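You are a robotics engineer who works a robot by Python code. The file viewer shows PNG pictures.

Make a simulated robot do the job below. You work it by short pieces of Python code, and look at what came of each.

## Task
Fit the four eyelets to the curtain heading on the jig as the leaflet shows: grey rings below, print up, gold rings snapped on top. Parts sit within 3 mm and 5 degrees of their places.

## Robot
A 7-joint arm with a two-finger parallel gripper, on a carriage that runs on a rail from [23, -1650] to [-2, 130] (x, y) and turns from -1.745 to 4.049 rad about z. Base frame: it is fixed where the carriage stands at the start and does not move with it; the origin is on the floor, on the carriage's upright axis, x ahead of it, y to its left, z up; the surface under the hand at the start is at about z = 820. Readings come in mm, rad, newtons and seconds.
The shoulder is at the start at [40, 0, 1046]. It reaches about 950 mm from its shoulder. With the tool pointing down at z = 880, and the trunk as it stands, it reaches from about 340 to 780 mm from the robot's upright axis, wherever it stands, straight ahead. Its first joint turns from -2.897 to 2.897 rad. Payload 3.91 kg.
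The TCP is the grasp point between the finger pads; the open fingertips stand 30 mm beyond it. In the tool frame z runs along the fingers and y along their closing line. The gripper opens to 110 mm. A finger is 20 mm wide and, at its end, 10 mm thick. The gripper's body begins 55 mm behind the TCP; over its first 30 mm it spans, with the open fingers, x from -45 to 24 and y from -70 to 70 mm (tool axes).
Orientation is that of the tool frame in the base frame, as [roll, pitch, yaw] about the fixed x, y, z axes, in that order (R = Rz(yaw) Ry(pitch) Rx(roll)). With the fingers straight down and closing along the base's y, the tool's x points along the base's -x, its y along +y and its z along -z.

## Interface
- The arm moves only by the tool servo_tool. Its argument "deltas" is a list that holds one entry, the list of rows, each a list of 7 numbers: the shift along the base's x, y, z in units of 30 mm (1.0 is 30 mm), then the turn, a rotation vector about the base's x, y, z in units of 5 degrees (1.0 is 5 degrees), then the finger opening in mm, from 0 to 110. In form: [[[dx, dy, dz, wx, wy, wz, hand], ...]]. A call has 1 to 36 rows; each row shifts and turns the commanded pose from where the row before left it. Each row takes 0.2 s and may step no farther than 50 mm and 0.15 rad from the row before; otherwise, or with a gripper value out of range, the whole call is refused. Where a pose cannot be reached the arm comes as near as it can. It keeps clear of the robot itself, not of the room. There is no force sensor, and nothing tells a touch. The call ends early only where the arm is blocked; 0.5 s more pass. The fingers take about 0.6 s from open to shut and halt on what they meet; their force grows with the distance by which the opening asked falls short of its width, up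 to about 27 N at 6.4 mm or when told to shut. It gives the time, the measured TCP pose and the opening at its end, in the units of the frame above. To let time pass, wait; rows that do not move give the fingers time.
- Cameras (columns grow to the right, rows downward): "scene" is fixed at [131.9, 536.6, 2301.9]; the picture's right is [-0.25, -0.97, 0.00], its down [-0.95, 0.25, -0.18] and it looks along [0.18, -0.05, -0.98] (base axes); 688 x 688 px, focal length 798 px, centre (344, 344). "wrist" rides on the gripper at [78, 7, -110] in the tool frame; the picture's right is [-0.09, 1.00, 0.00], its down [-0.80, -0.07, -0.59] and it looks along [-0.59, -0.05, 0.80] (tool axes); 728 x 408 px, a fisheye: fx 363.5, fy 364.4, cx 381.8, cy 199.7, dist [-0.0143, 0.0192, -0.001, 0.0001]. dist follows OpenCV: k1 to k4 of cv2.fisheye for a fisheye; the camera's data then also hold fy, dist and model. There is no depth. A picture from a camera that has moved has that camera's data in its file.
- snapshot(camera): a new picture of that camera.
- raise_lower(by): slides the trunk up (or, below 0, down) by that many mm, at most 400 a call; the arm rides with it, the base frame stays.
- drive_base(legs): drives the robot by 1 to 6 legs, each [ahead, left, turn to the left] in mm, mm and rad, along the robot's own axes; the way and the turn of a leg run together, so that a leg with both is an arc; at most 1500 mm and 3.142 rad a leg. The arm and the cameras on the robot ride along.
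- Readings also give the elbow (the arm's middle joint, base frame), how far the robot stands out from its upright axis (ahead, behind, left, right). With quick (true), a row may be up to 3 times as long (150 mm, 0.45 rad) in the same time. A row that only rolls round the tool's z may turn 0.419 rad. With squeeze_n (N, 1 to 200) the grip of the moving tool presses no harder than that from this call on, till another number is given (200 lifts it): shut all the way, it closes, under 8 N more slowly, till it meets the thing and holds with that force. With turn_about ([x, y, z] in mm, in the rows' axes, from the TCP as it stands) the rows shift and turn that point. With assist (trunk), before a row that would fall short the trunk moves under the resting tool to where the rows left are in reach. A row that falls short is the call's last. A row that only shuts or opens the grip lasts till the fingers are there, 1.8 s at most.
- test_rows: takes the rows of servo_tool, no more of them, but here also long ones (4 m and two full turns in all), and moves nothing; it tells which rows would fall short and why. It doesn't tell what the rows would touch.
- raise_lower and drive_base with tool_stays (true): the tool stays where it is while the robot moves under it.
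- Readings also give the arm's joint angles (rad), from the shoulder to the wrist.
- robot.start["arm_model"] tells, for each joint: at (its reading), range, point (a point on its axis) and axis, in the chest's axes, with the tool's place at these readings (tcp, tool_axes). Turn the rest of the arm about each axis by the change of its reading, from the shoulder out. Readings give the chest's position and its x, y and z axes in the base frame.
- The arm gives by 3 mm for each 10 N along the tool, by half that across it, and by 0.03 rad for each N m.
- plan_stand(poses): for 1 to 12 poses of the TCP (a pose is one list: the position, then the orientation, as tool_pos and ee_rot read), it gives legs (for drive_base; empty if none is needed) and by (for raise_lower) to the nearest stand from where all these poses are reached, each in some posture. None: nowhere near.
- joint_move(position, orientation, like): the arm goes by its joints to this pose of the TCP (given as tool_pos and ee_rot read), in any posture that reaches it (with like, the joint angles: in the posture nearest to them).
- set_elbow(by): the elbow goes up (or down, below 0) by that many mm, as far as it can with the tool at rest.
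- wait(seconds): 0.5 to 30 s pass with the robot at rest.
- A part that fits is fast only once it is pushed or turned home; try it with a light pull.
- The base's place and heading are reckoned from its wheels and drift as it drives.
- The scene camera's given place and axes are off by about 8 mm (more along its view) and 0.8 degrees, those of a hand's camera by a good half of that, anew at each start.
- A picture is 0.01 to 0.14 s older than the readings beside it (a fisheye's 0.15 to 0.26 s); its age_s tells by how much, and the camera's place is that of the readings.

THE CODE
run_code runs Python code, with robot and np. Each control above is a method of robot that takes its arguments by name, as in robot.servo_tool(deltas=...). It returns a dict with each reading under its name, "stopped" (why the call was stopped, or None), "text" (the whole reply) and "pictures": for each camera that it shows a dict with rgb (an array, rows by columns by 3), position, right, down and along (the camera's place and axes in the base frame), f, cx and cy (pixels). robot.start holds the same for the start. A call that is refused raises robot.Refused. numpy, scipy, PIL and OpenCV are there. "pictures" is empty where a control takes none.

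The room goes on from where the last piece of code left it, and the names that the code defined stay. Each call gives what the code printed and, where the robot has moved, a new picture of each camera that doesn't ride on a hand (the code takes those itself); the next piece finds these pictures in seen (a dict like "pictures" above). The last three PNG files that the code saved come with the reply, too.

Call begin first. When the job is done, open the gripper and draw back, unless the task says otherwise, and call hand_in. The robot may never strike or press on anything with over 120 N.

Request:
begin()

```text
The code runs in /workdir/runs/start0.
t: 0.0
tool_pos: [462.2, -47.3, 1165.9]
ee_rot: [3.141, -0.001, 3.14]
finger_gap: 109.8
joint angles: [0.157, 0.077, 0.049, 1.737, -0.003, 1.326, -0.106]
elbow: [106.8, -7.3, 1421.7]
trunk travel left (down, up): [-491.0, 99.0]
robot x, y, heading: [-0.8, 0.3, -0.002]
stands out: [508.0, 209.0, 341.0, 1862.0]
chest position: [0.5, 1.1, 1044.8]
chest axes: [[1.0, 0.0, 0.0], [0.0, 1.0, 0.0], [0.0, 0.0, 1.0]]
at 0 s; pictures: scene
```

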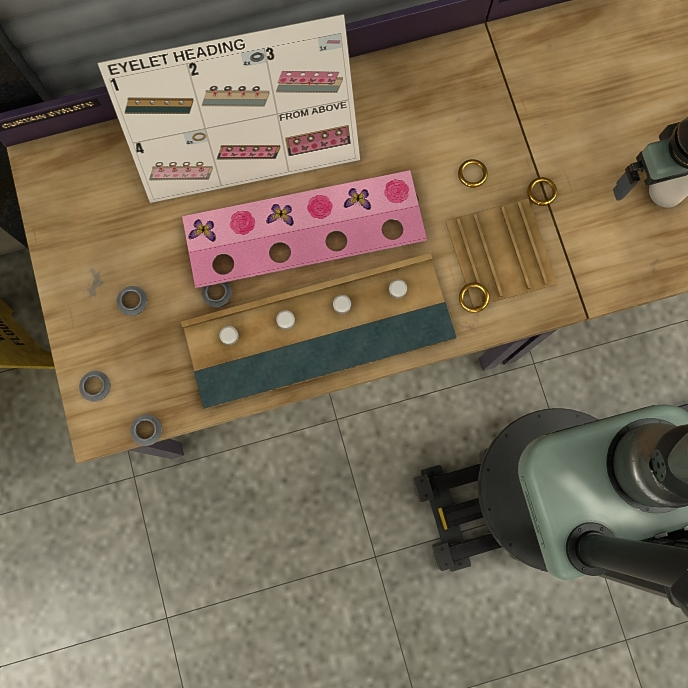

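```python
import numpy as np, cv2
from PIL import Image
def show(d,ind=0):
    for k,v in d.items():
        if isinstance(v,dict):
            print(' '*ind+k+':'); show(v,ind+2)
        elif isinstance(v,np.ndarray) and v.size>30: print(' '*ind+k,v.shape)
        else: print(' '*ind+k,v)
show(robot.start)
s=robot.snapshot(camera='scene'); show(s)
w=robot.snapshot(camera='wrist'); show(w)
im=s['pictures']['scene']['rgb']
Image.fromarray(im[0:220,80:380]).resize((1200,880),Image.LANCZOS).save('a.png')
Image.fromarray(im[130:470,60:580]).resize((1560,1020),Image.LANCZOS).save('b.png')
Image.fromarray(w['pictures']['wrist']['rgb']).save('c.png')
```

```text
stopped None
text t: 0.0
tool_pos: [462.2, -47.3, 1165.9]
ee_rot: [3.141, -0.001, 3.14]
finger_gap: 109.8
joint angles: [0.157, 0.077, 0.049, 1.737, -0.003, 1.326, -0.106]
elbow: [106.8, -7.3, 1421.7]
trunk travel left (down, up): [-491.0, 99.0]
robot x, y, heading: [-0.8, 0.3, -0.002]
stands out: [508.0, 209.0, 341.0, 1862.0]
chest position: [0.5, 1.1, 1044.8]
chest axes: [[1.0, 0.0, 0.0], [0.0, 1.0, 0.0], [0.0, 0.0, 1.0]]
t 0.0
tool_pos [462.2, -47.3, 1165.9]
ee_rot [3.141, -0.001, 3.14]
finger_gap 109.8
joint angles [0.157, 0.077, 0.049, 1.737, -0.003, 1.326, -0.106]
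elbow [106.8, -7.3, 1421.7]
trunk travel left (down, up) [-491.0, 99.0]
robot x, y, heading [-0.8, 0.3, -0.002]
stands out [508.0, 209.0, 341.0, 1862.0]
chest position [0.5, 1.1, 1044.8]
chest axes [[1.0, 0.0, 0.0], [0.0, 1.0, 0.0], [0.0, 0.0, 1.0]]
pictures:
  scene:
    position [ 131.9  536.6 2301.9]
    right [-0.2506 -0.9681  0.    ]
    down [-0.952   0.2465 -0.1813]
    along [ 0.1755 -0.0454 -0.9834]
    f 798.1
    cx 344.0
    cy 344.0
    age_s 0.038
    rgb (688, 688, 3)
  wrist:
    position [ 384.5  -40.2 1275.4]
    right [ 0.0885  0.996  -0.    ]
    down [ 0.8013 -0.0712  0.594 ]
    along [ 0.5917 -0.0527 -0.8044]
    f 363.5
    cx 381.8
    cy 199.7
    fy 364.4
    dist [-0.0143  0.0192 -0.001   0.0001]
    model fisheye
    age_s 0.223
    rgb (408, 728, 3)
arm_model:
  at [0.15708, 0.07749, 0.04922, 1.73713, -0.00401, 1.32697, -0.10716]
  range [[-2.86234, 2.86234], [-1.46608, 2.05949], [-2.56563, 2.56563], [0.03491, 2.56563], [-2.86234, 2.86234], [-2.00713, 2.00713], [-3.00197, 3.00197]]
  point [[40.0, 0.0, -160.0], [40.0, 0.0, 0.0], [48.7, -1.4, 113.7], [106.5, -8.7, 375.9], [226.7, -21.7, 384.8], [462.9, -47.1, 325.7], [462.9, -47.1, 255.7]]
  axis [[0.0, 0.0, -1.0], [0.1565, 0.9877, 0.0], [0.0765, -0.0121, 0.997], [0.1078, 0.9942, 0.0038], [0.9649, -0.1037, -0.2413], [0.1069, 0.9943, 0.0], [0.0, 0.0, -1.0]]
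  slides [False, False, False, False, False, False, False]
  tcp [462.9, -47.1, 120.7]
  tool_axes [[-1.0, 0.0, 0.0], [0.0, 1.0, 0.0], [0.0, 0.0, -1.0]]
stopped None
text taken
taken 
pictures:
  scene:
    position [ 131.9  536.6 2301.9]
    right [-0.2506 -0.9681  0.    ]
    down [-0.952   0.2465 -0.1813]
    along [ 0.1755 -0.0454 -0.9834]
    f 798.1
    cx 344.0
    cy 344.0
    age_s 0.038
    rgb (688, 688, 3)
stopped None
text taken
taken 
pictures:
  wrist:
    position [ 384.5  -40.2 1275.4]
    right [ 0.0885  0.996  -0.    ]
    down [ 0.8013 -0.0712  0.594 ]
    along [ 0.5917 -0.0527 -0.8044]
    f 363.5
    cx 381.8
    cy 199.7
    fy 364.4
    dist [-0.0143  0.0192 -0.001   0.0001]
    model fisheye
    age_s 0.223
    rgb (408, 728, 3)
at 0 s; pictures: a.png, b.png, c.png
```

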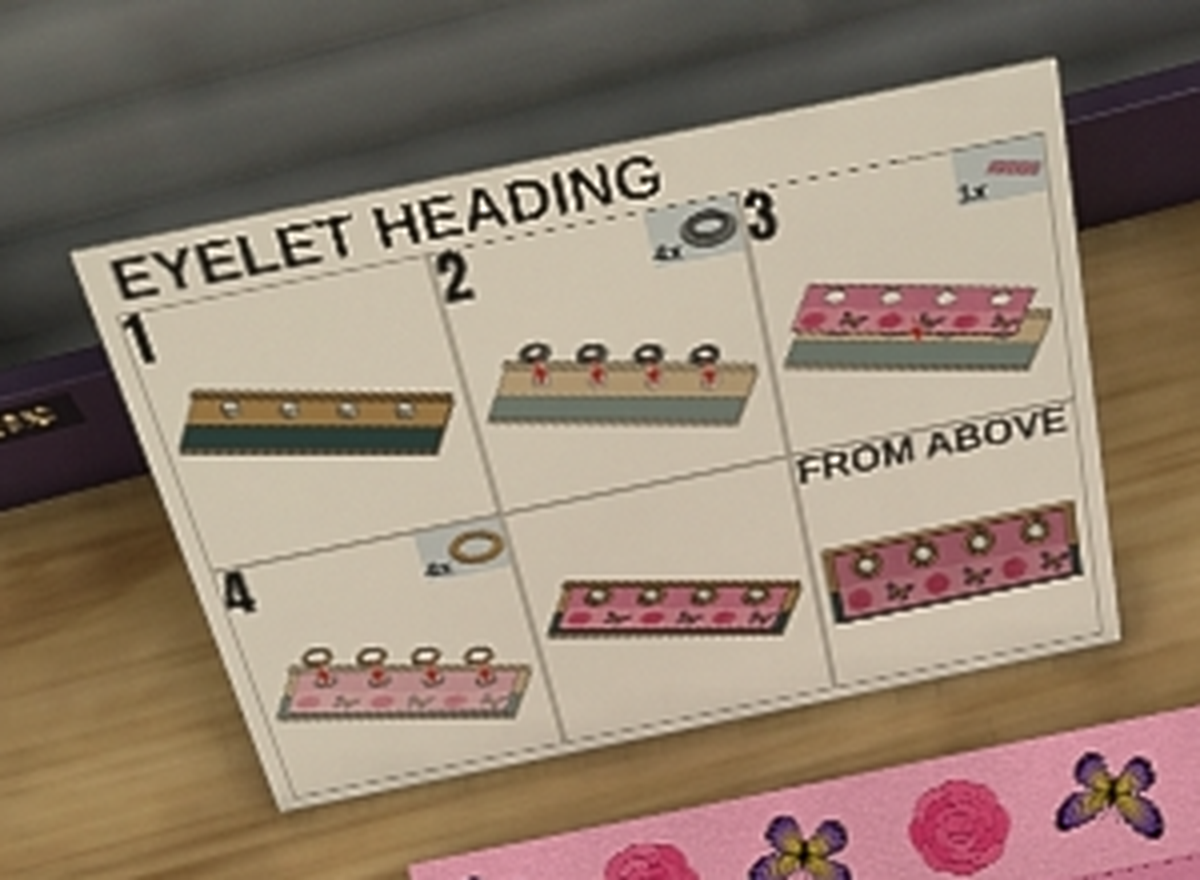

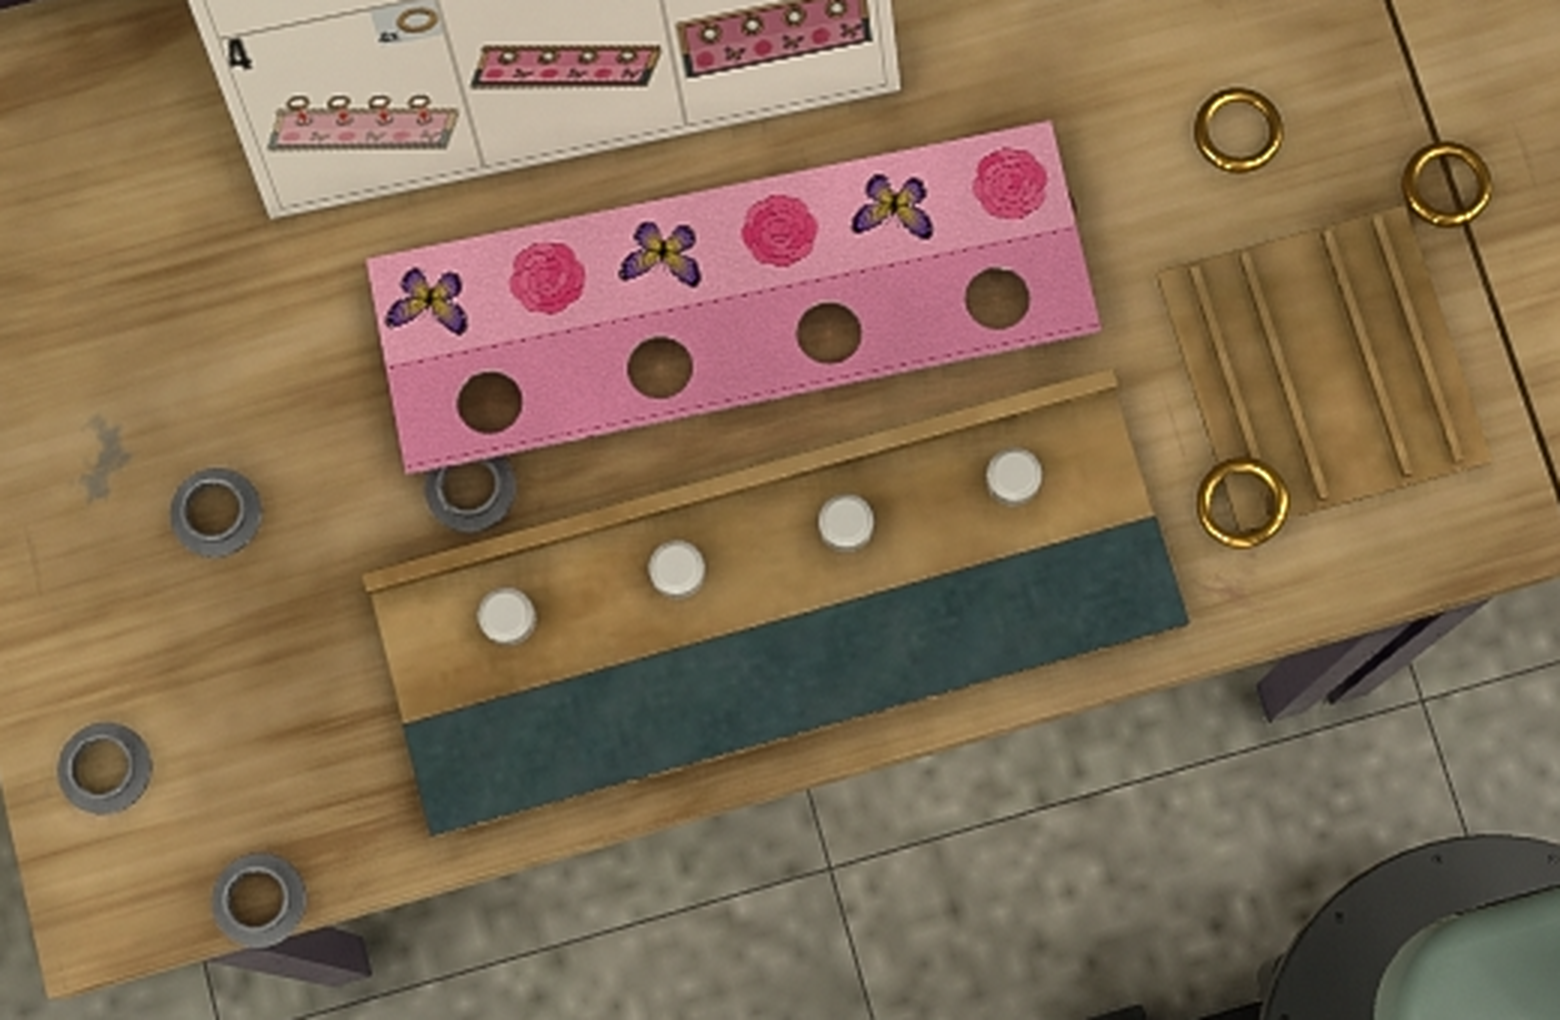

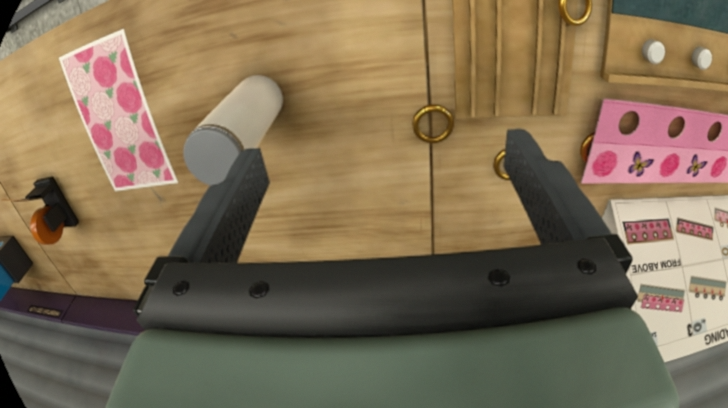

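```python
from scipy.spatial.transform import Rotation as Rot
import time
np.set_printoptions(precision=2,suppress=True,linewidth=150)
def ray(p,u,v):
    if p.get('model')=='fisheye':
        x=(u-p['cx'])/p['f']; y=(v-p['cy'])/p['fy']; td=np.hypot(x,y); k=p['dist']; th=td
        for _ in range(10):
            f=th*(1+k[0]*th**2+k[1]*th**4+k[2]*th**6+k[3]*th**8)-td
            th-=f/(1+3*k[0]*th**2+5*k[1]*th**4+7*k[2]*th**6+9*k[3]*th**8)
        s_=np.sin(th)/max(td,1e-9); c=np.array([x*s_,y*s_,np.cos(th)])
    else:
        c=np.array([(u-p['cx'])/p['f'],(v-p['cy'])/p['f'],1.]); c/=np.linalg.norm(c)
    return c[0]*np.array(p['right'])+c[1]*np.array(p['down'])+c[2]*np.array(p['along'])
def onz(p,u,v,z):
    d=ray(p,u,v); o=np.array(p['position']); return o+d*(z-o[2])/d[2]
def proj(p,X):
    X=np.asarray(X,float); d=X-np.array(p['position'])
    x=d@np.array(p['right']); y=d@np.array(p['down']); z=d@np.array(p['along'])
    if p.get('model')=='fisheye':
        r=np.hypot(x,y); th=np.arctan2(r,z); k=p['dist']; td=th*(1+k[0]*th**2+k[1]*th**4+k[2]*th**6+k[3]*th**8)
        r=np.maximum(r,1e-9)
        return np.stack([p['cx']+p['f']*td*x/r,p['cy']+p['fy']*td*y/r],-1)
    return np.stack([p['cx']+p['f']*x/z,p['cy']+p['f']*y/z],-1)
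S0=s['pictures']['scene']; W0=w['pictures']['wrist']
def b2s(u,v): return (u+0.5)/3-0.5+60,(v+0.5)/3-0.5+130
pts={'grey1':(215,512),'grey2':(104,768),'grey3':(258,900),'grey4':(470,487),'gold1':(1238,129),'gold2':(1447,184),'gold3':(1243,502),
'peg1':(506,615),'peg2':(677,568),'peg3':(846,521),'peg4':(1014,475),'h1':(489,402),'h2':(659,367),'h3':(828,333),'h4':(997,298),
'f1':(367,259),'f2':(1051,121),'f3':(1101,328),'f4':(406,473),'j1':(363,577),'j2':(1114,370),'j3':(1189,623),'j4':(431,835),'tc':(50,997),'te':(1555,577),'lf1':(272,217),'lf2':(899,89)}
for k,(u,v) in pts.items():
    print(k,onz(S0,*b2s(u,v),820),onz(S0,*b2s(u,v),850),onz(S0,*b2s(u,v),900))
def tri(obs):
    A=np.zeros((3,3));b=np.zeros(3)
    for p,u,v in obs:
        d=ray(p,u,v);M=np.eye(3)-np.outer(d,d);A+=M;b+=M@np.array(p['position'])
    X=np.linalg.solve(A,b)
    return X,[np.round(proj(p,X)-[u,v],1) for p,u,v in obs]
print(tri([(S0,*b2s(997,298)),(W0,628,122)]))
print(tri([(S0,*b2s(1051,121)),(W0,581,183)]))
print(tri([(S0,*b2s(1014,475)),(W0,657,52)]))
print(tri([(S0,*b2s(1447,184)),(W0,433,123)]))
Image.fromarray(W0['rgb'][0:300,400:728]).resize((1312,1200),Image.LANCZOS).save('c.png')
```

```text
grey1 [580.   839.65 820.  ] [570.93 833.52 850.  ] [555.81 823.29 900.  ]
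grey2 [436.67 940.06 820.  ] [430.5  931.89 850.  ] [420.22 918.28 900.  ]
grey3 [332.26 864.11 820.  ] [328.2  857.48 850.  ] [321.44 846.43 900.  ]
grey4 [555.33 679.06 820.  ] [546.76 676.17 850.  ] [532.47 671.37 900.  ]
gold1 [664.7  138.09 820.  ] [653.91 146.16 850.  ] [635.94 159.6  900.  ]
gold2 [594.03  16.68 820.  ] [584.67  27.2  850.  ] [569.08  44.75 900.  ]
gold3 [422.49 205.09 820.  ] [416.61 211.8  850.  ] [406.8  222.98 900.  ]
peg1 [468.6  675.57 820.  ] [461.78 672.76 850.  ] [450.42 668.07 900.  ]
peg2 [471.02 563.94 820.  ] [464.15 563.39 850.  ] [452.71 562.47 900.  ]
peg3 [473.78 452.74 820.  ] [466.86 454.43 850.  ] [455.32 457.26 900.  ]
peg4 [476.08 341.5  820.  ] [469.11 345.45 850.  ] [457.5  352.03 900.  ]
h1 [606.99 654.77 820.  ] [597.37 652.38 850.  ] [581.34 648.4  900.  ]
h2 [602.33 543.72 820.  ] [592.81 543.58 850.  ] [576.93 543.34 900.  ]
h3 [597.15 432.85 820.  ] [587.73 434.95 850.  ] [572.04 438.45 900.  ]
h4 [592.6 321.2 820. ] [583.28 325.56 850.  ] [567.73 332.83 900.  ]
f1 [720.5  709.85 820.  ] [708.58 706.35 850.  ] [688.72 700.5  900.  ]
f2 [700.76 255.25 820.  ] [689.25 260.95 850.  ] [670.05 270.44 900.  ]
f3 [556.28 261.54 820.  ] [547.69 267.11 850.  ] [533.37 276.39 900.  ]
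f4 [574.52 716.52 820.  ] [565.56 712.88 850.  ] [550.62 706.81 900.  ]
j1 [515.14 757.63 820.  ] [507.38 753.15 850.  ] [494.45 745.69 900.  ]
j2 [527.08 261.01 820.  ] [519.08 266.59 850.  ] [505.74 275.89 900.  ]
j3 [355.7  259.93 820.  ] [351.17 265.53 850.  ] [343.62 274.87 900.  ]
j4 [344.74 751.91 820.  ] [340.43 747.56 850.  ] [333.25 740.29 900.  ]
tc [306.16 999.75 820.  ] [302.63 990.37 850.  ] [296.75 974.75 900.  ]
te [326.18  27.63 820.  ] [322.24  37.94 850.  ] [315.69  55.11 900.  ]
lf1 [763.98 763.54 820.  ] [751.18 758.95 850.  ] [729.86 751.29 900.  ]
lf2 [747.3  346.08 820.  ] [734.84 349.94 850.  ] [714.08 356.37 900.  ]
(array([591.8 , 322.16, 833.32]), [array([ 0. , -1.7]), array([ 0.5, -2. ])])
(array([698.75, 256.24, 835.53]), [array([ 0.4, -2.1]), array([ 0.9, -2.3])])
(array([474.31, 344.17, 842.74]), [array([-0.3, -1.8]), array([ 0.2, -2.3])])
(array([597.52,  13.19, 812.79]), [array([ 0.3, -0.7]), array([ 0.5, -0.9])])
at 0 s; pictures: c.png
```

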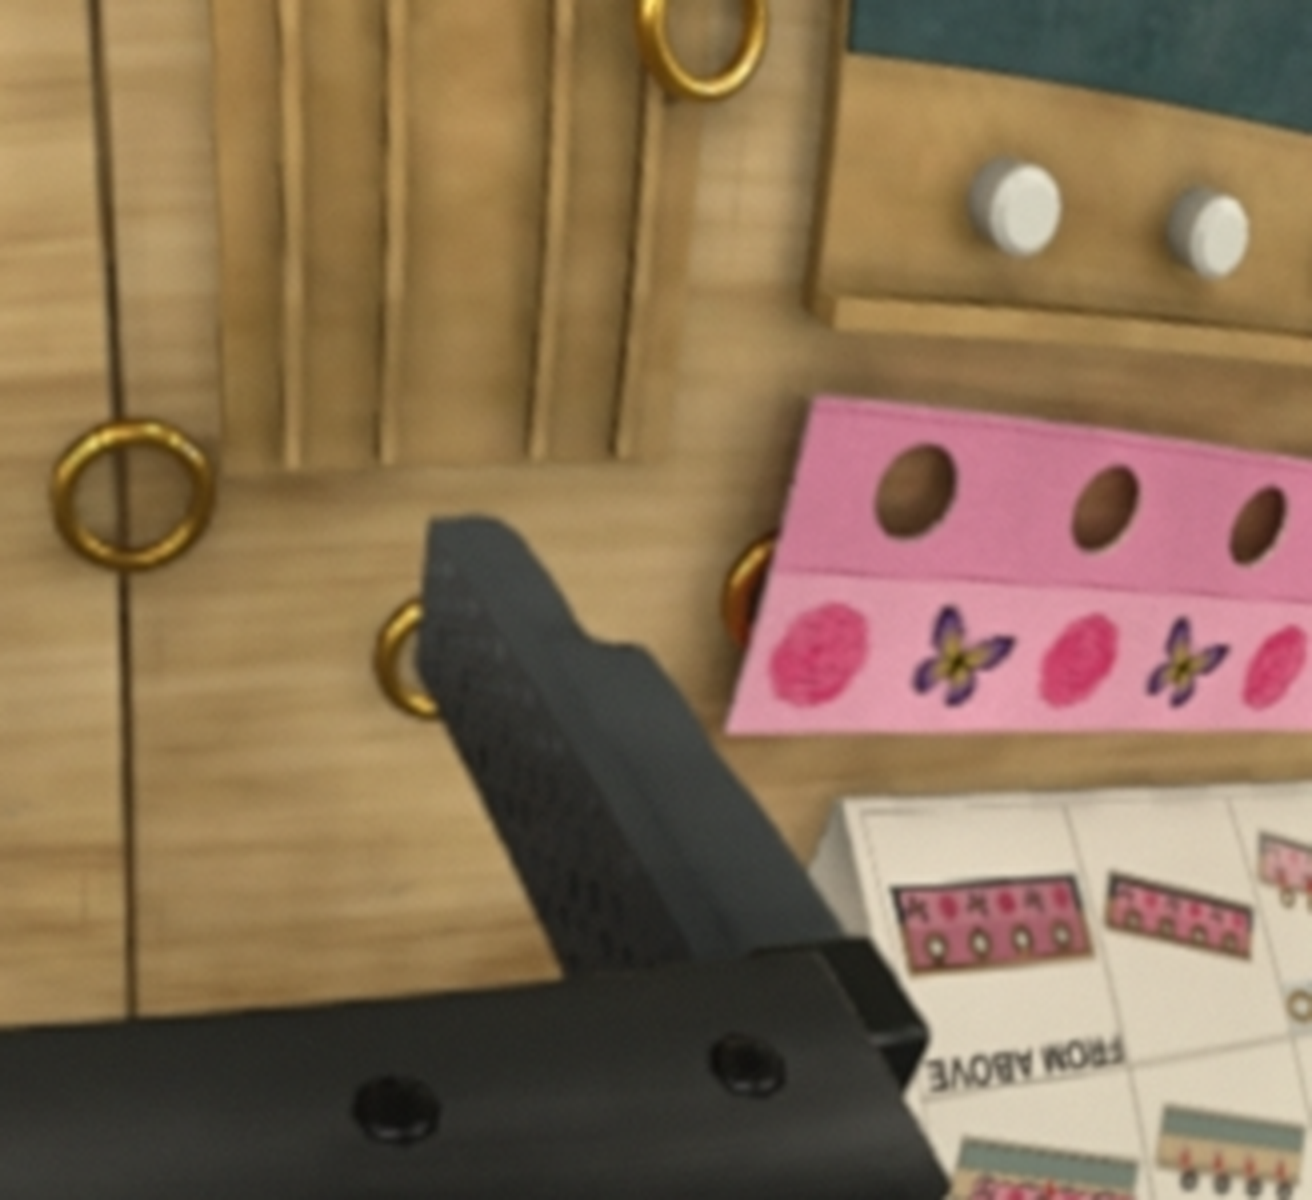

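```python
r=robot.drive_base(legs=[[0,128,0]])
print(r['text'])
r=robot.drive_base(legs=[[0,0,0.9]])
print(r['text'])
w=robot.snapshot(camera='wrist')['pictures']['wrist']
Image.fromarray(w['rgb']).resize((1456,816),Image.LANCZOS).save('c.png')
```

```text
t: 1.4
tool_pos: [461.3, 80.0, 1166.5]
ee_rot: [3.141, -0.001, -3.141]
finger_gap: 109.8
joint angles: [0.157, 0.077, 0.049, 1.737, -0.003, 1.326, -0.106]
elbow: [103.9, 119.5, 1422.0]
trunk travel left (down, up): [-491.0, 99.0]
robot x, y, heading: [-4.6, 125.7, 0.0]
stands out: [508.0, 209.0, 274.0, 1988.0]
chest position: [-1.3, 125.8, 1046.7]
chest axes: [[1.0, 0.0015, -0.0001], [-0.0015, 1.0, -0.0001], [0.0001, 0.0001, 1.0]]
t: 4.1
tool_pos: [330.0, 454.1, 1167.9]
ee_rot: [-3.141, -0.001, -2.258]
finger_gap: 109.8
joint angles: [0.157, 0.077, 0.049, 1.737, -0.005, 1.326, -0.106]
elbow: [73.7, 206.0, 1422.3]
trunk travel left (down, up): [-491.0, 99.0]
robot x, y, heading: [-0.6, 125.9, 0.889]
stands out: [508.0, 1592.0, 273.0, 1373.0]
chest position: [-1.4, 125.4, 1046.7]
chest axes: [[0.6353, 0.7723, 0.0], [-0.7723, 0.6353, 0.0], [0.0, 0.0, 1.0]]
at 4 s; pictures: scene, c.png
```

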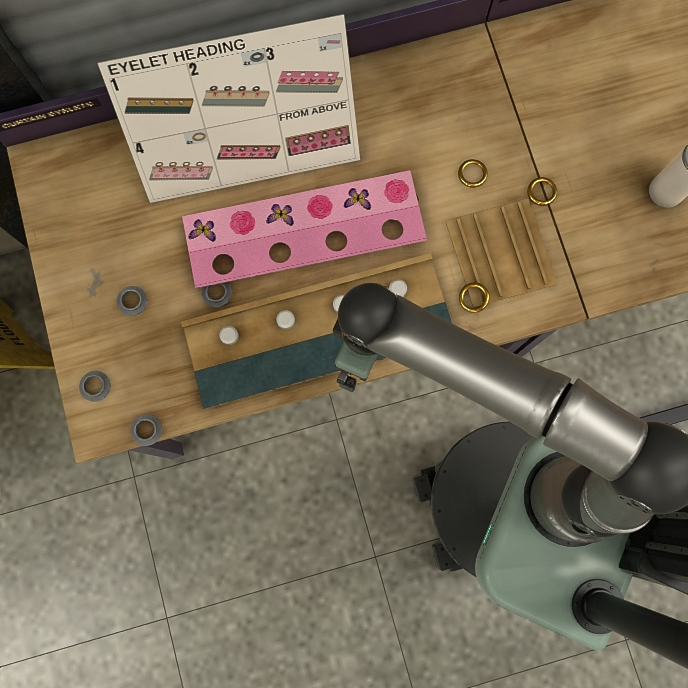

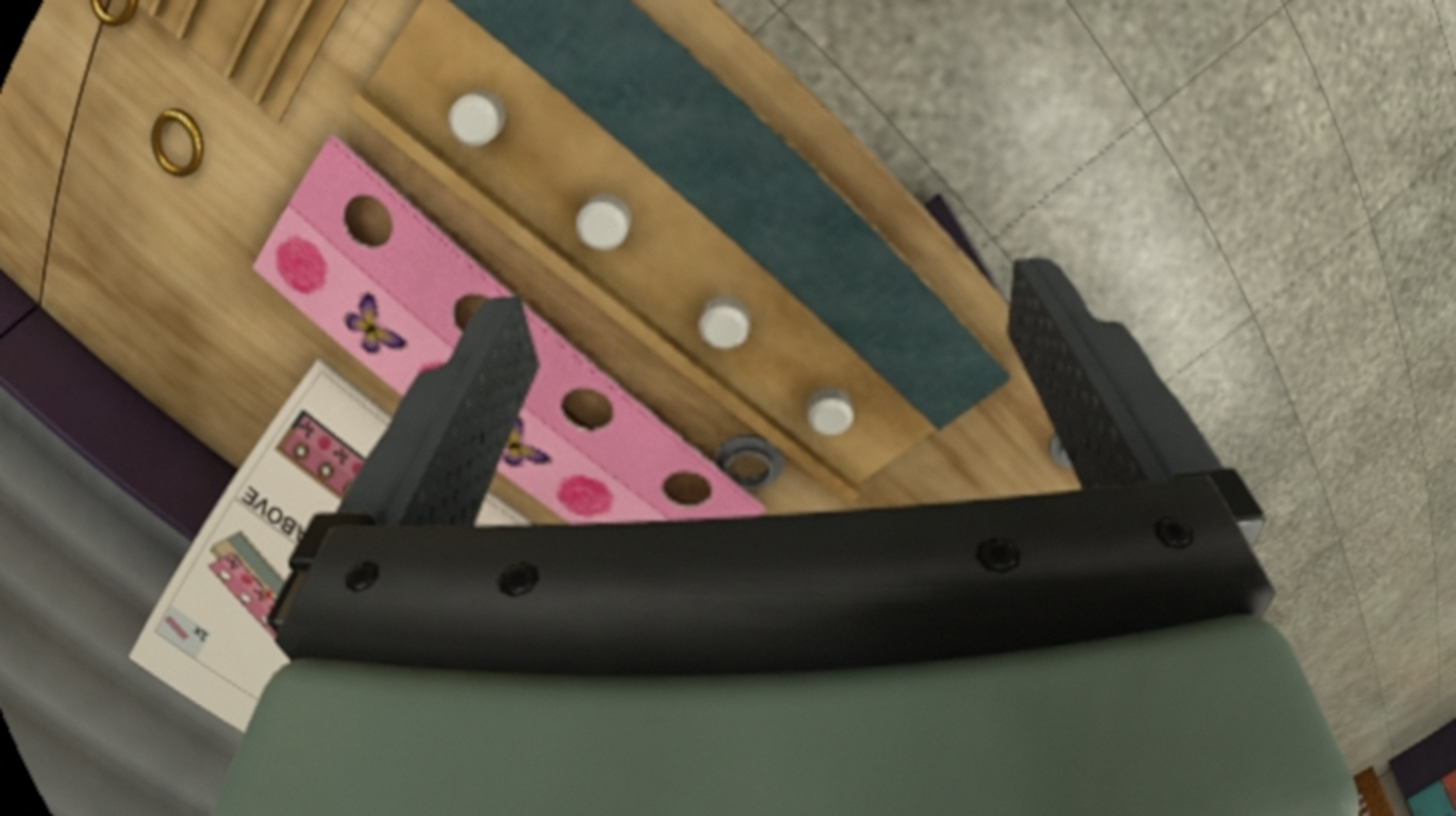

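```python
state={}
def upd(r):
    state['p']=np.array(r['tool_pos'],float); state['R']=Rot.from_euler('xyz',r['ee_rot']); state['gap']=r['finger_gap']; state['q']=np.array(r['joint angles']); state['r']=r
    return r
upd(r); state['hand']=110
def Rdown(yaw,tilt=0,taz=None):
    # yaw (deg): azimuth the camera looks toward (tool -x); tilt (deg): fingers lean toward azimuth taz
    R=Rot.from_euler('z',yaw,degrees=True)*Rot.from_matrix(np.diag([-1.,1,-1]))
    if tilt:
        a=np.radians(yaw if taz is None else taz)
        R=Rot.from_rotvec(np.radians(tilt)*np.array([np.sin(a),-np.cos(a),0]))*R
    return R
def mkrows(p0,R0,p1,R1,hand,step=30,rstep=0.1,n=None):
    d=np.array(p1,float)-p0; rv=(R1*R0.inv()).as_rotvec()
    if n is None: n=max(1,int(np.ceil(np.linalg.norm(d)/step)),int(np.ceil(np.linalg.norm(rv)/rstep)))
    return [[*(d/n/30),*(np.degrees(rv)/n/5),float(hand)] for _ in range(n)]
def pr():
    r=state['r']; print('t',r['t'],'p',state['p'],'rot',r['ee_rot'],'gap',r['finger_gap'],'q',state['q'],'chestz',r['chest position'][2],'STOP:' if r['stopped'] else '',r['stopped'] or '')
def send(rows,**kw):
    for i in range(0,len(rows),36):
        r=upd(robot.servo_tool(deltas=[[list(map(float,x)) for x in rows[i:i+36]]],**kw))
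        if r['stopped']: print('STOPPED',r['text']); return r
    state['hand']=rows[-1][6]
    return r
def goto(p,R=None,hand=None,step=30,rstep=0.1,quiet=False,**kw):
    if R is None: R=state['R']
    if hand is None: hand=state['hand']
    r=send(mkrows(state['p'],state['R'],p,R,hand,step,rstep),**kw)
    if not quiet: pr(); print('   err',state['p']-np.array(p),np.degrees((state['R']*R.inv()).as_rotvec()))
    return r
def test(p,R,hand=None):
    rows=mkrows(state['p'],state['R'],p,R,state['hand'] if hand is None else hand,50,0.15)[:36]
    return robot.test_rows(deltas=[[list(map(float,x)) for x in rows]])['text']
shots={}
def snap(name,save=True,sc=2):
    w=robot.snapshot(camera='wrist')['pictures']['wrist']
    w['tp']=state['p'].copy(); w['tR']=state['R']; w['gap']=state['gap']; w['q']=state['q'].copy()
    shots[name]=w
    if save: Image.fromarray(w['rgb']).resize((728*sc,408*sc),Image.LANCZOS).save(name+'.png')
    return w
snap('v0',False)
print(test([450,300,1050],Rdown(50)))
r=goto([450,300,1050],Rdown(50)); print(r['text'])
snap('v1')
```

```text
every row is in reach
t 6.2 p [ 450.2  300.  1048.4] rot [3.136, 0.0, -2.267] gap 109.8 q [ 0.44  0.23 -0.14  1.89  0.04  1.03 -0.59] chestz 1046.7  
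   err [ 0.2  0.  -1.6] [0.21 0.25 0.11]
t: 6.2
tool_pos: [450.2, 300.0, 1048.4]
ee_rot: [3.136, 0.0, -2.267]
finger_gap: 109.8
joint angles: [0.438, 0.23, -0.143, 1.888, 0.042, 1.028, -0.59]
elbow: [138.3, 205.2, 1405.6]
joints allow a turn about the tool's z of: [4.538, -2.443]
trunk travel left (down, up): [-491.0, 99.0]
robot x, y, heading: [-0.6, 125.9, 0.889]
stands out: [478.0, 1593.0, 274.0, 1373.0]
chest position: [-1.6, 125.5, 1046.7]
chest axes: [[0.6351, 0.7724, 0.0001], [-0.7724, 0.6351, -0.0002], [-0.0002, 0.0001, 1.0]]
at 6 s; pictures: scene, v1.png
```

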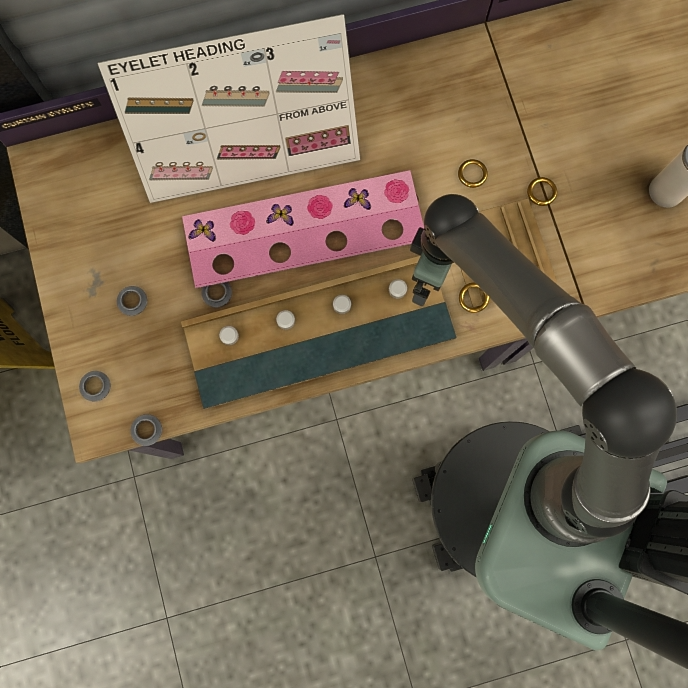

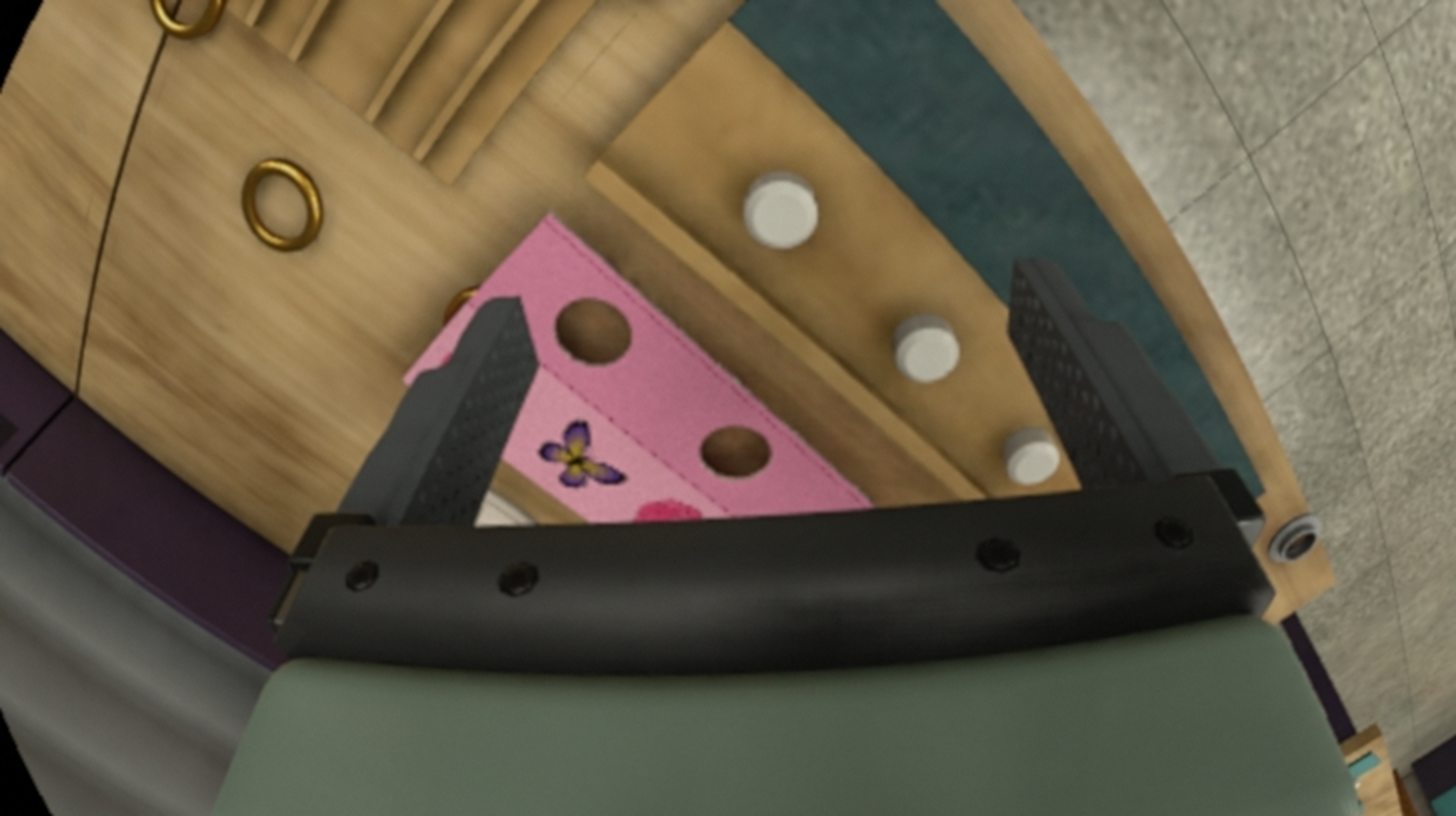

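```python
goto([600,130,1000],Rdown(90,0))
snap('v2')
goto([600,140,900],Rdown(90,35))
snap('v3')
```

```text
t 8.2 p [597.3 131.3 999.8] rot [-3.137, 0.001, -1.573] gap 109.8 q [ 0.87  0.58 -0.09  1.49  0.06  1.07 -1.66] chestz 1046.7  
   err [-2.7  1.3 -0.2] [ 0.06 -0.26 -0.13]
t 10.0 p [599.2 138.4 899.6] rot [-3.136, 0.616, -1.566] gap 109.8 q [ 1.25  0.82  0.21  1.5   0.53  1.04 -2.11] chestz 1046.7  
   err [-0.8 -1.6 -0.4] [ 0.29 -0.26  0.09]
at 10 s; pictures: scene, v2.png, v3.png
```

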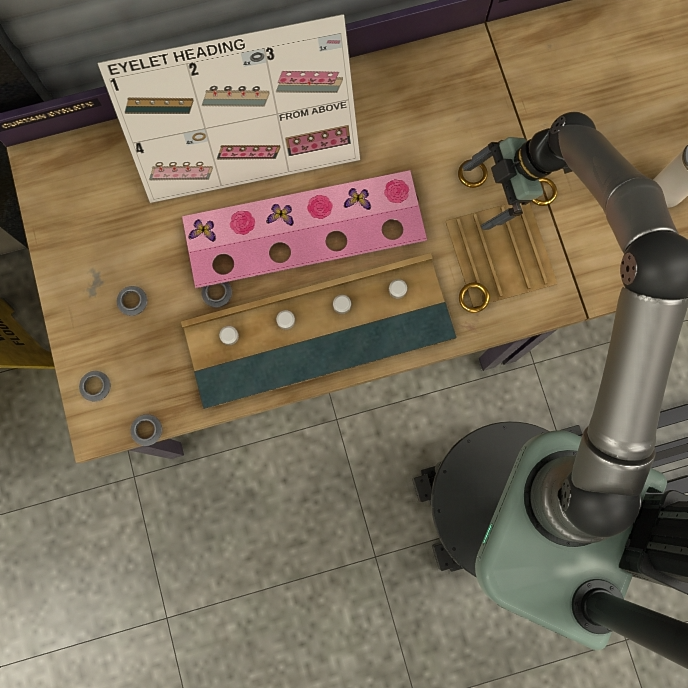

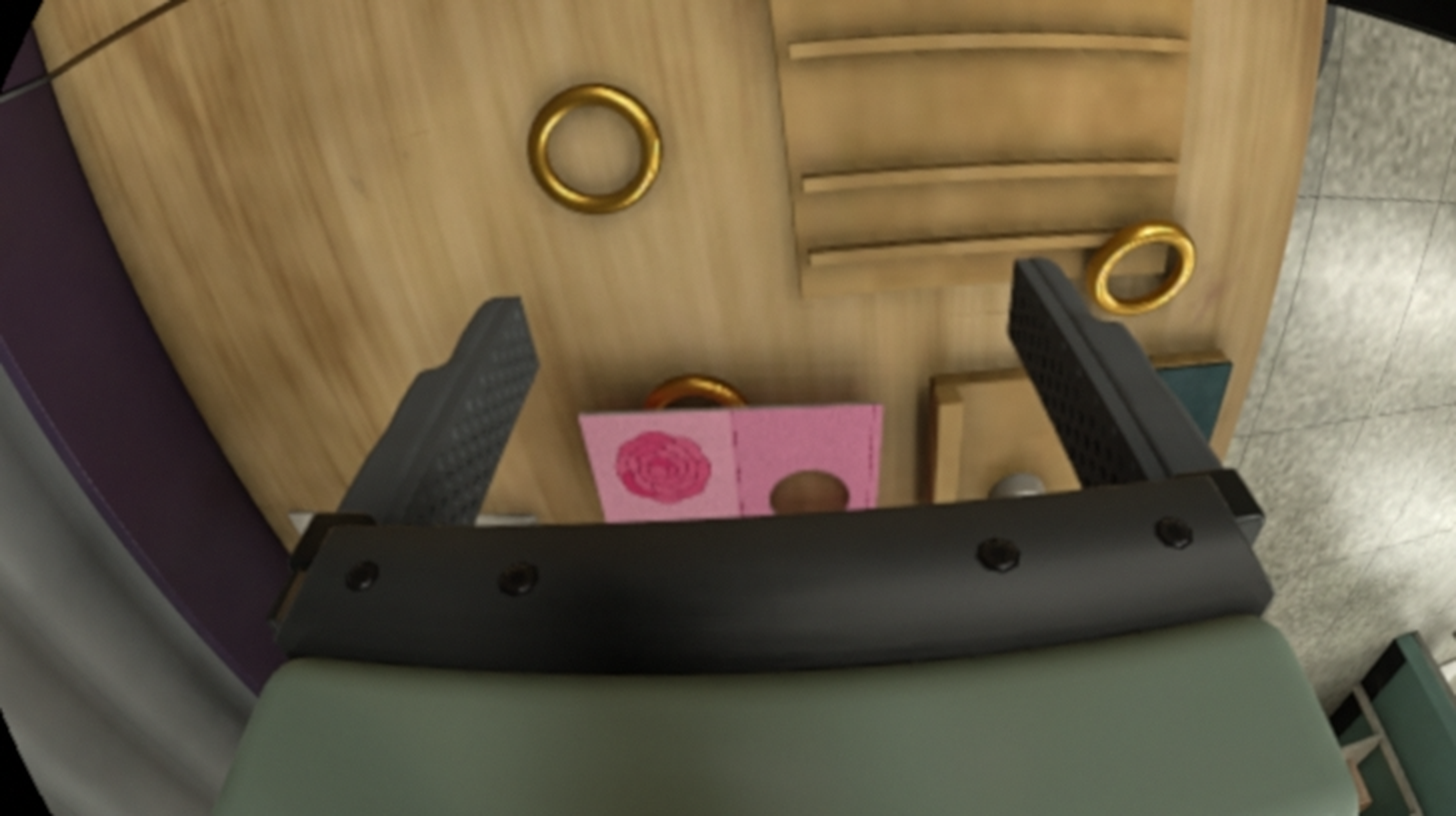

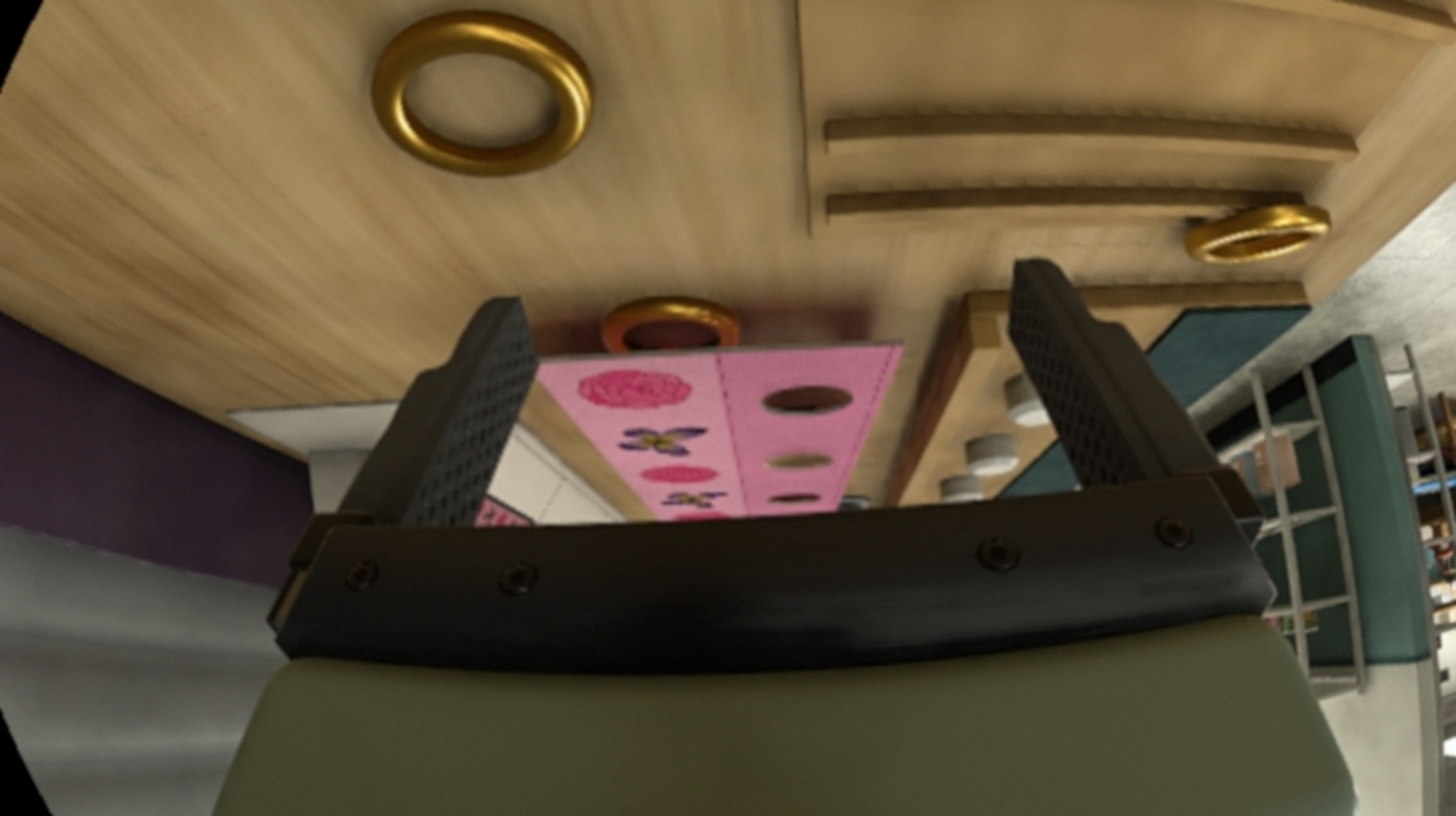

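```python
goto([620,140,868],Rdown(90,48),step=15)
w=snap('v4'); print(w['position'])
Image.fromarray(w['rgb'][60:260,220:500]).resize((1400,1000),Image.LANCZOS).save('c.png')
```

```text
t 11.0 p [622.4 141.8 869.3] rot [3.131, 0.831, -1.573] gap 109.8 q [ 1.33  1.    0.28  1.35  0.62  1.15 -2.19] chestz 1046.7  
   err [2.4 1.8 1.3] [-0.39  0.41  0.32]
[615.7   7.1 884.5]
at 11 s; pictures: scene, v4.png, c.png
```

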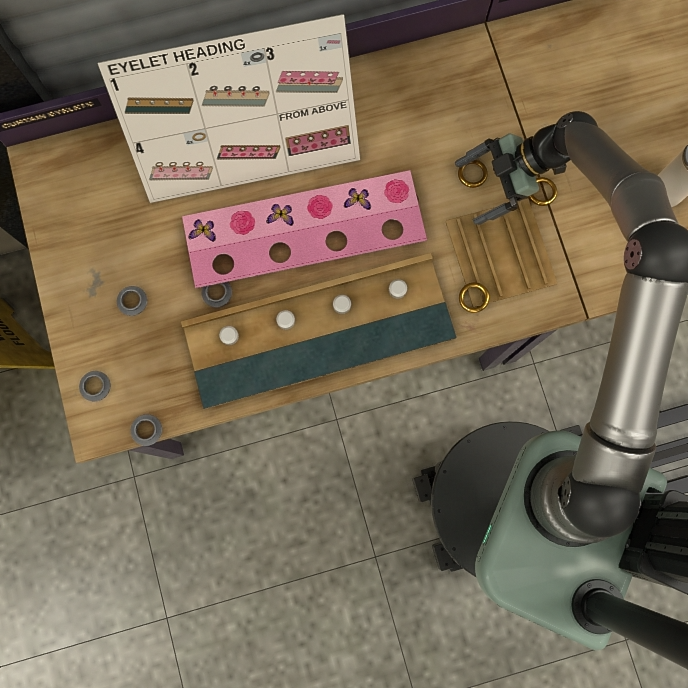

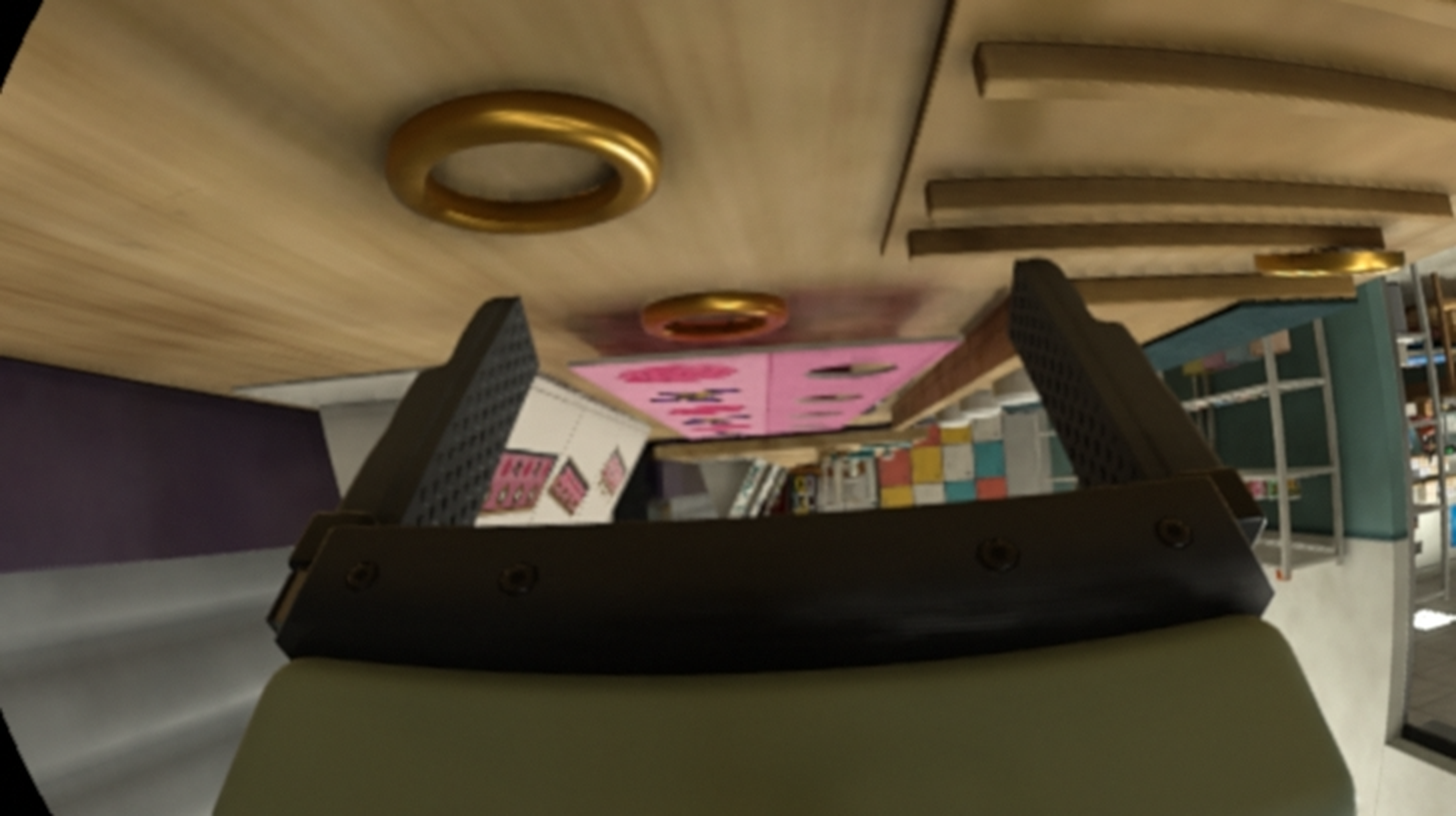

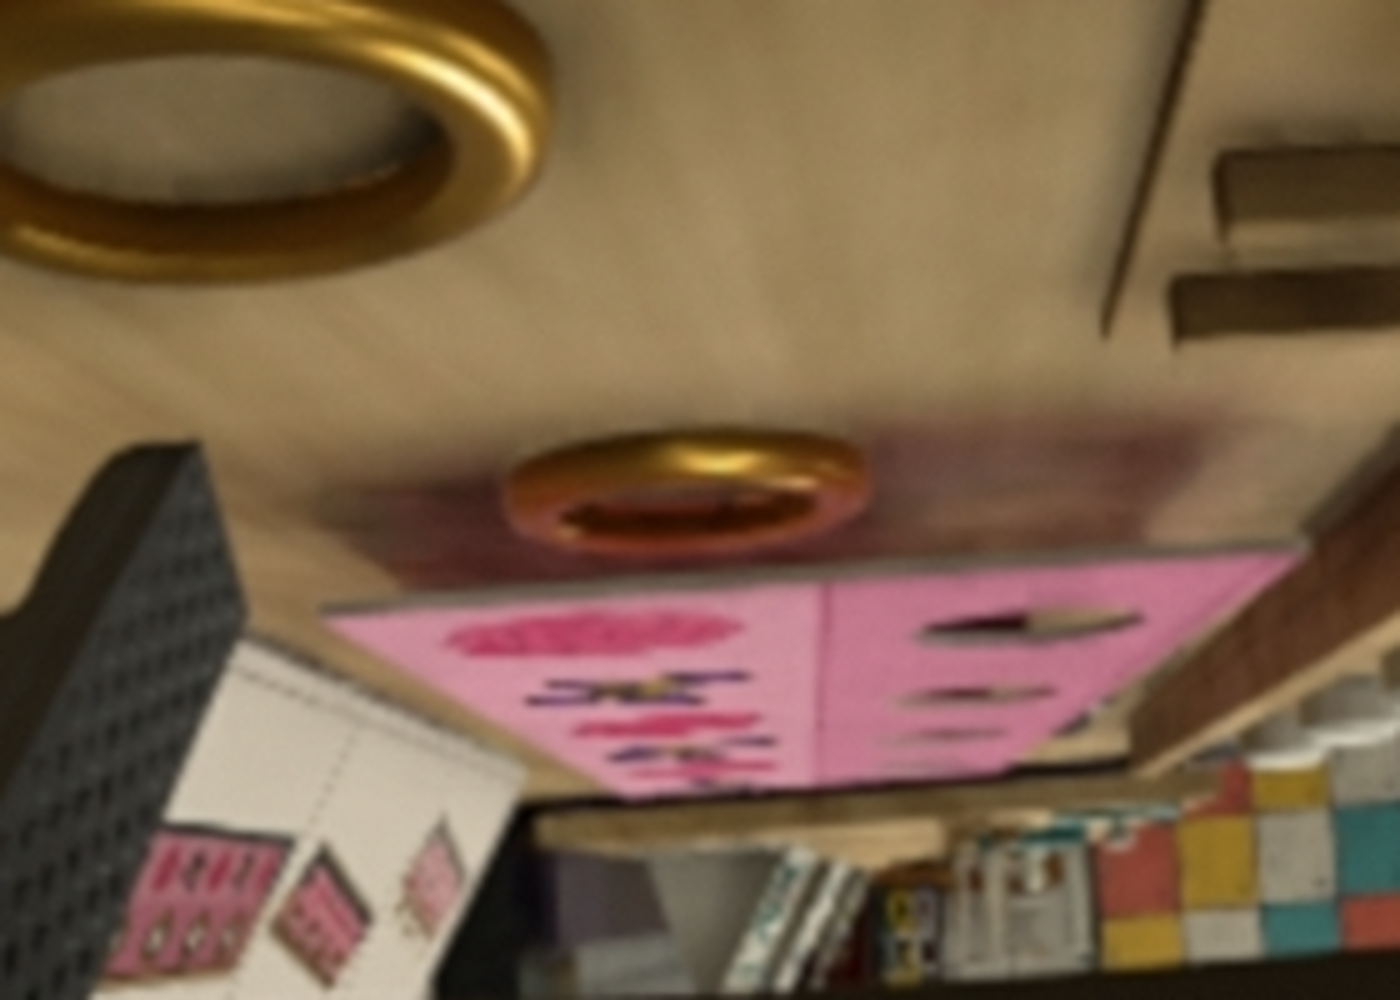

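```python
goto([600,140,980],Rdown(90,10),quiet=True)
views=[([560,250,1000],Rdown(0,-10)),([560,380,1000],Rdown(0,-10)),([560,500,1000],Rdown(0,-10)),([520,600,1000],Rdown(20,-5)),([450,600,980],Rdown(90,0)),([520,470,980],Rdown(90,-10))]
for i,(p,R) in enumerate(views):
    t=test(p,R)
    if 'every row is in reach' not in t: print(i,t); continue
    goto(p,R); snap('m%d'%i,False)
def sheet(names,fn,cols=2,crop=(0,300),sc=1):
    ims=[shots[n]['rgb'][crop[0]:crop[1]] for n in names if n in shots]
    while len(ims)%cols: ims.append(np.zeros_like(ims[0]))
    a=np.vstack([np.hstack(ims[i:i+cols]) for i in range(0,len(ims),cols)])
    Image.fromarray(a).resize((int(a.shape[1]*sc),int(a.shape[0]*sc)),Image.LANCZOS).save(fn)
sheet(['m%d'%i for i in range(6)],'c.png')
```

```text
t 16.4 p [ 556.1  246.  1000.2] rot [3.136, -0.172, -3.137] gap 109.8 q [ 0.48  0.61 -0.37  1.49  0.24  1.26 -0.02] chestz 1045.6  
   err [-3.9 -4.   0.2] [ 0.32 -0.14  0.21]
t 17.9 p [ 561.9  380.5 1001. ] rot [-3.141, -0.172, 3.137] gap 109.8 q [ 0.32  0.71 -0.33  1.3   0.27  1.33  0.22] chestz 1045.6  
   err [1.9 0.5 1. ] [-0.03 -0.15 -0.26]
t 19.1 p [557.3 497.5 998.2] rot [-3.136, -0.174, -3.141] gap 109.8 q [ 0.2   0.86 -0.29  1.03  0.29  1.45  0.41] chestz 1045.6  
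   err [-2.7 -2.5 -1.8] [-0.32 -0.03  0.09]
t 20.4 p [ 520.7  603.8 1001. ] rot [-3.141, -0.087, -2.791] gap 109.8 q [ 0.07  0.93 -0.23  0.88  0.21  1.44  0.29] chestz 1045.6  
   err [0.7 3.8 1. ] [-0.03 -0.03  0.09]
t 23.5 p [453.2 599.2 981.6] rot [3.141, 0.002, -1.57] gap 109.8 q [ 0.07  0.7  -0.03  1.32  0.02  1.11 -0.78] chestz 1045.0  
   err [ 3.2 -0.8  1.6] [0.11 0.03 0.05]
t 25.0 p [521.5 468.6 979. ] rot [3.138, -0.178, -1.569] gap 109.8 q [ 0.21  0.69 -0.1   1.37 -0.09  1.19 -0.95] chestz 1045.0  
   err [ 1.5 -1.4 -1. ] [-0.2   0.2   0.07]
at 25 s; pictures: scene, c.png
```

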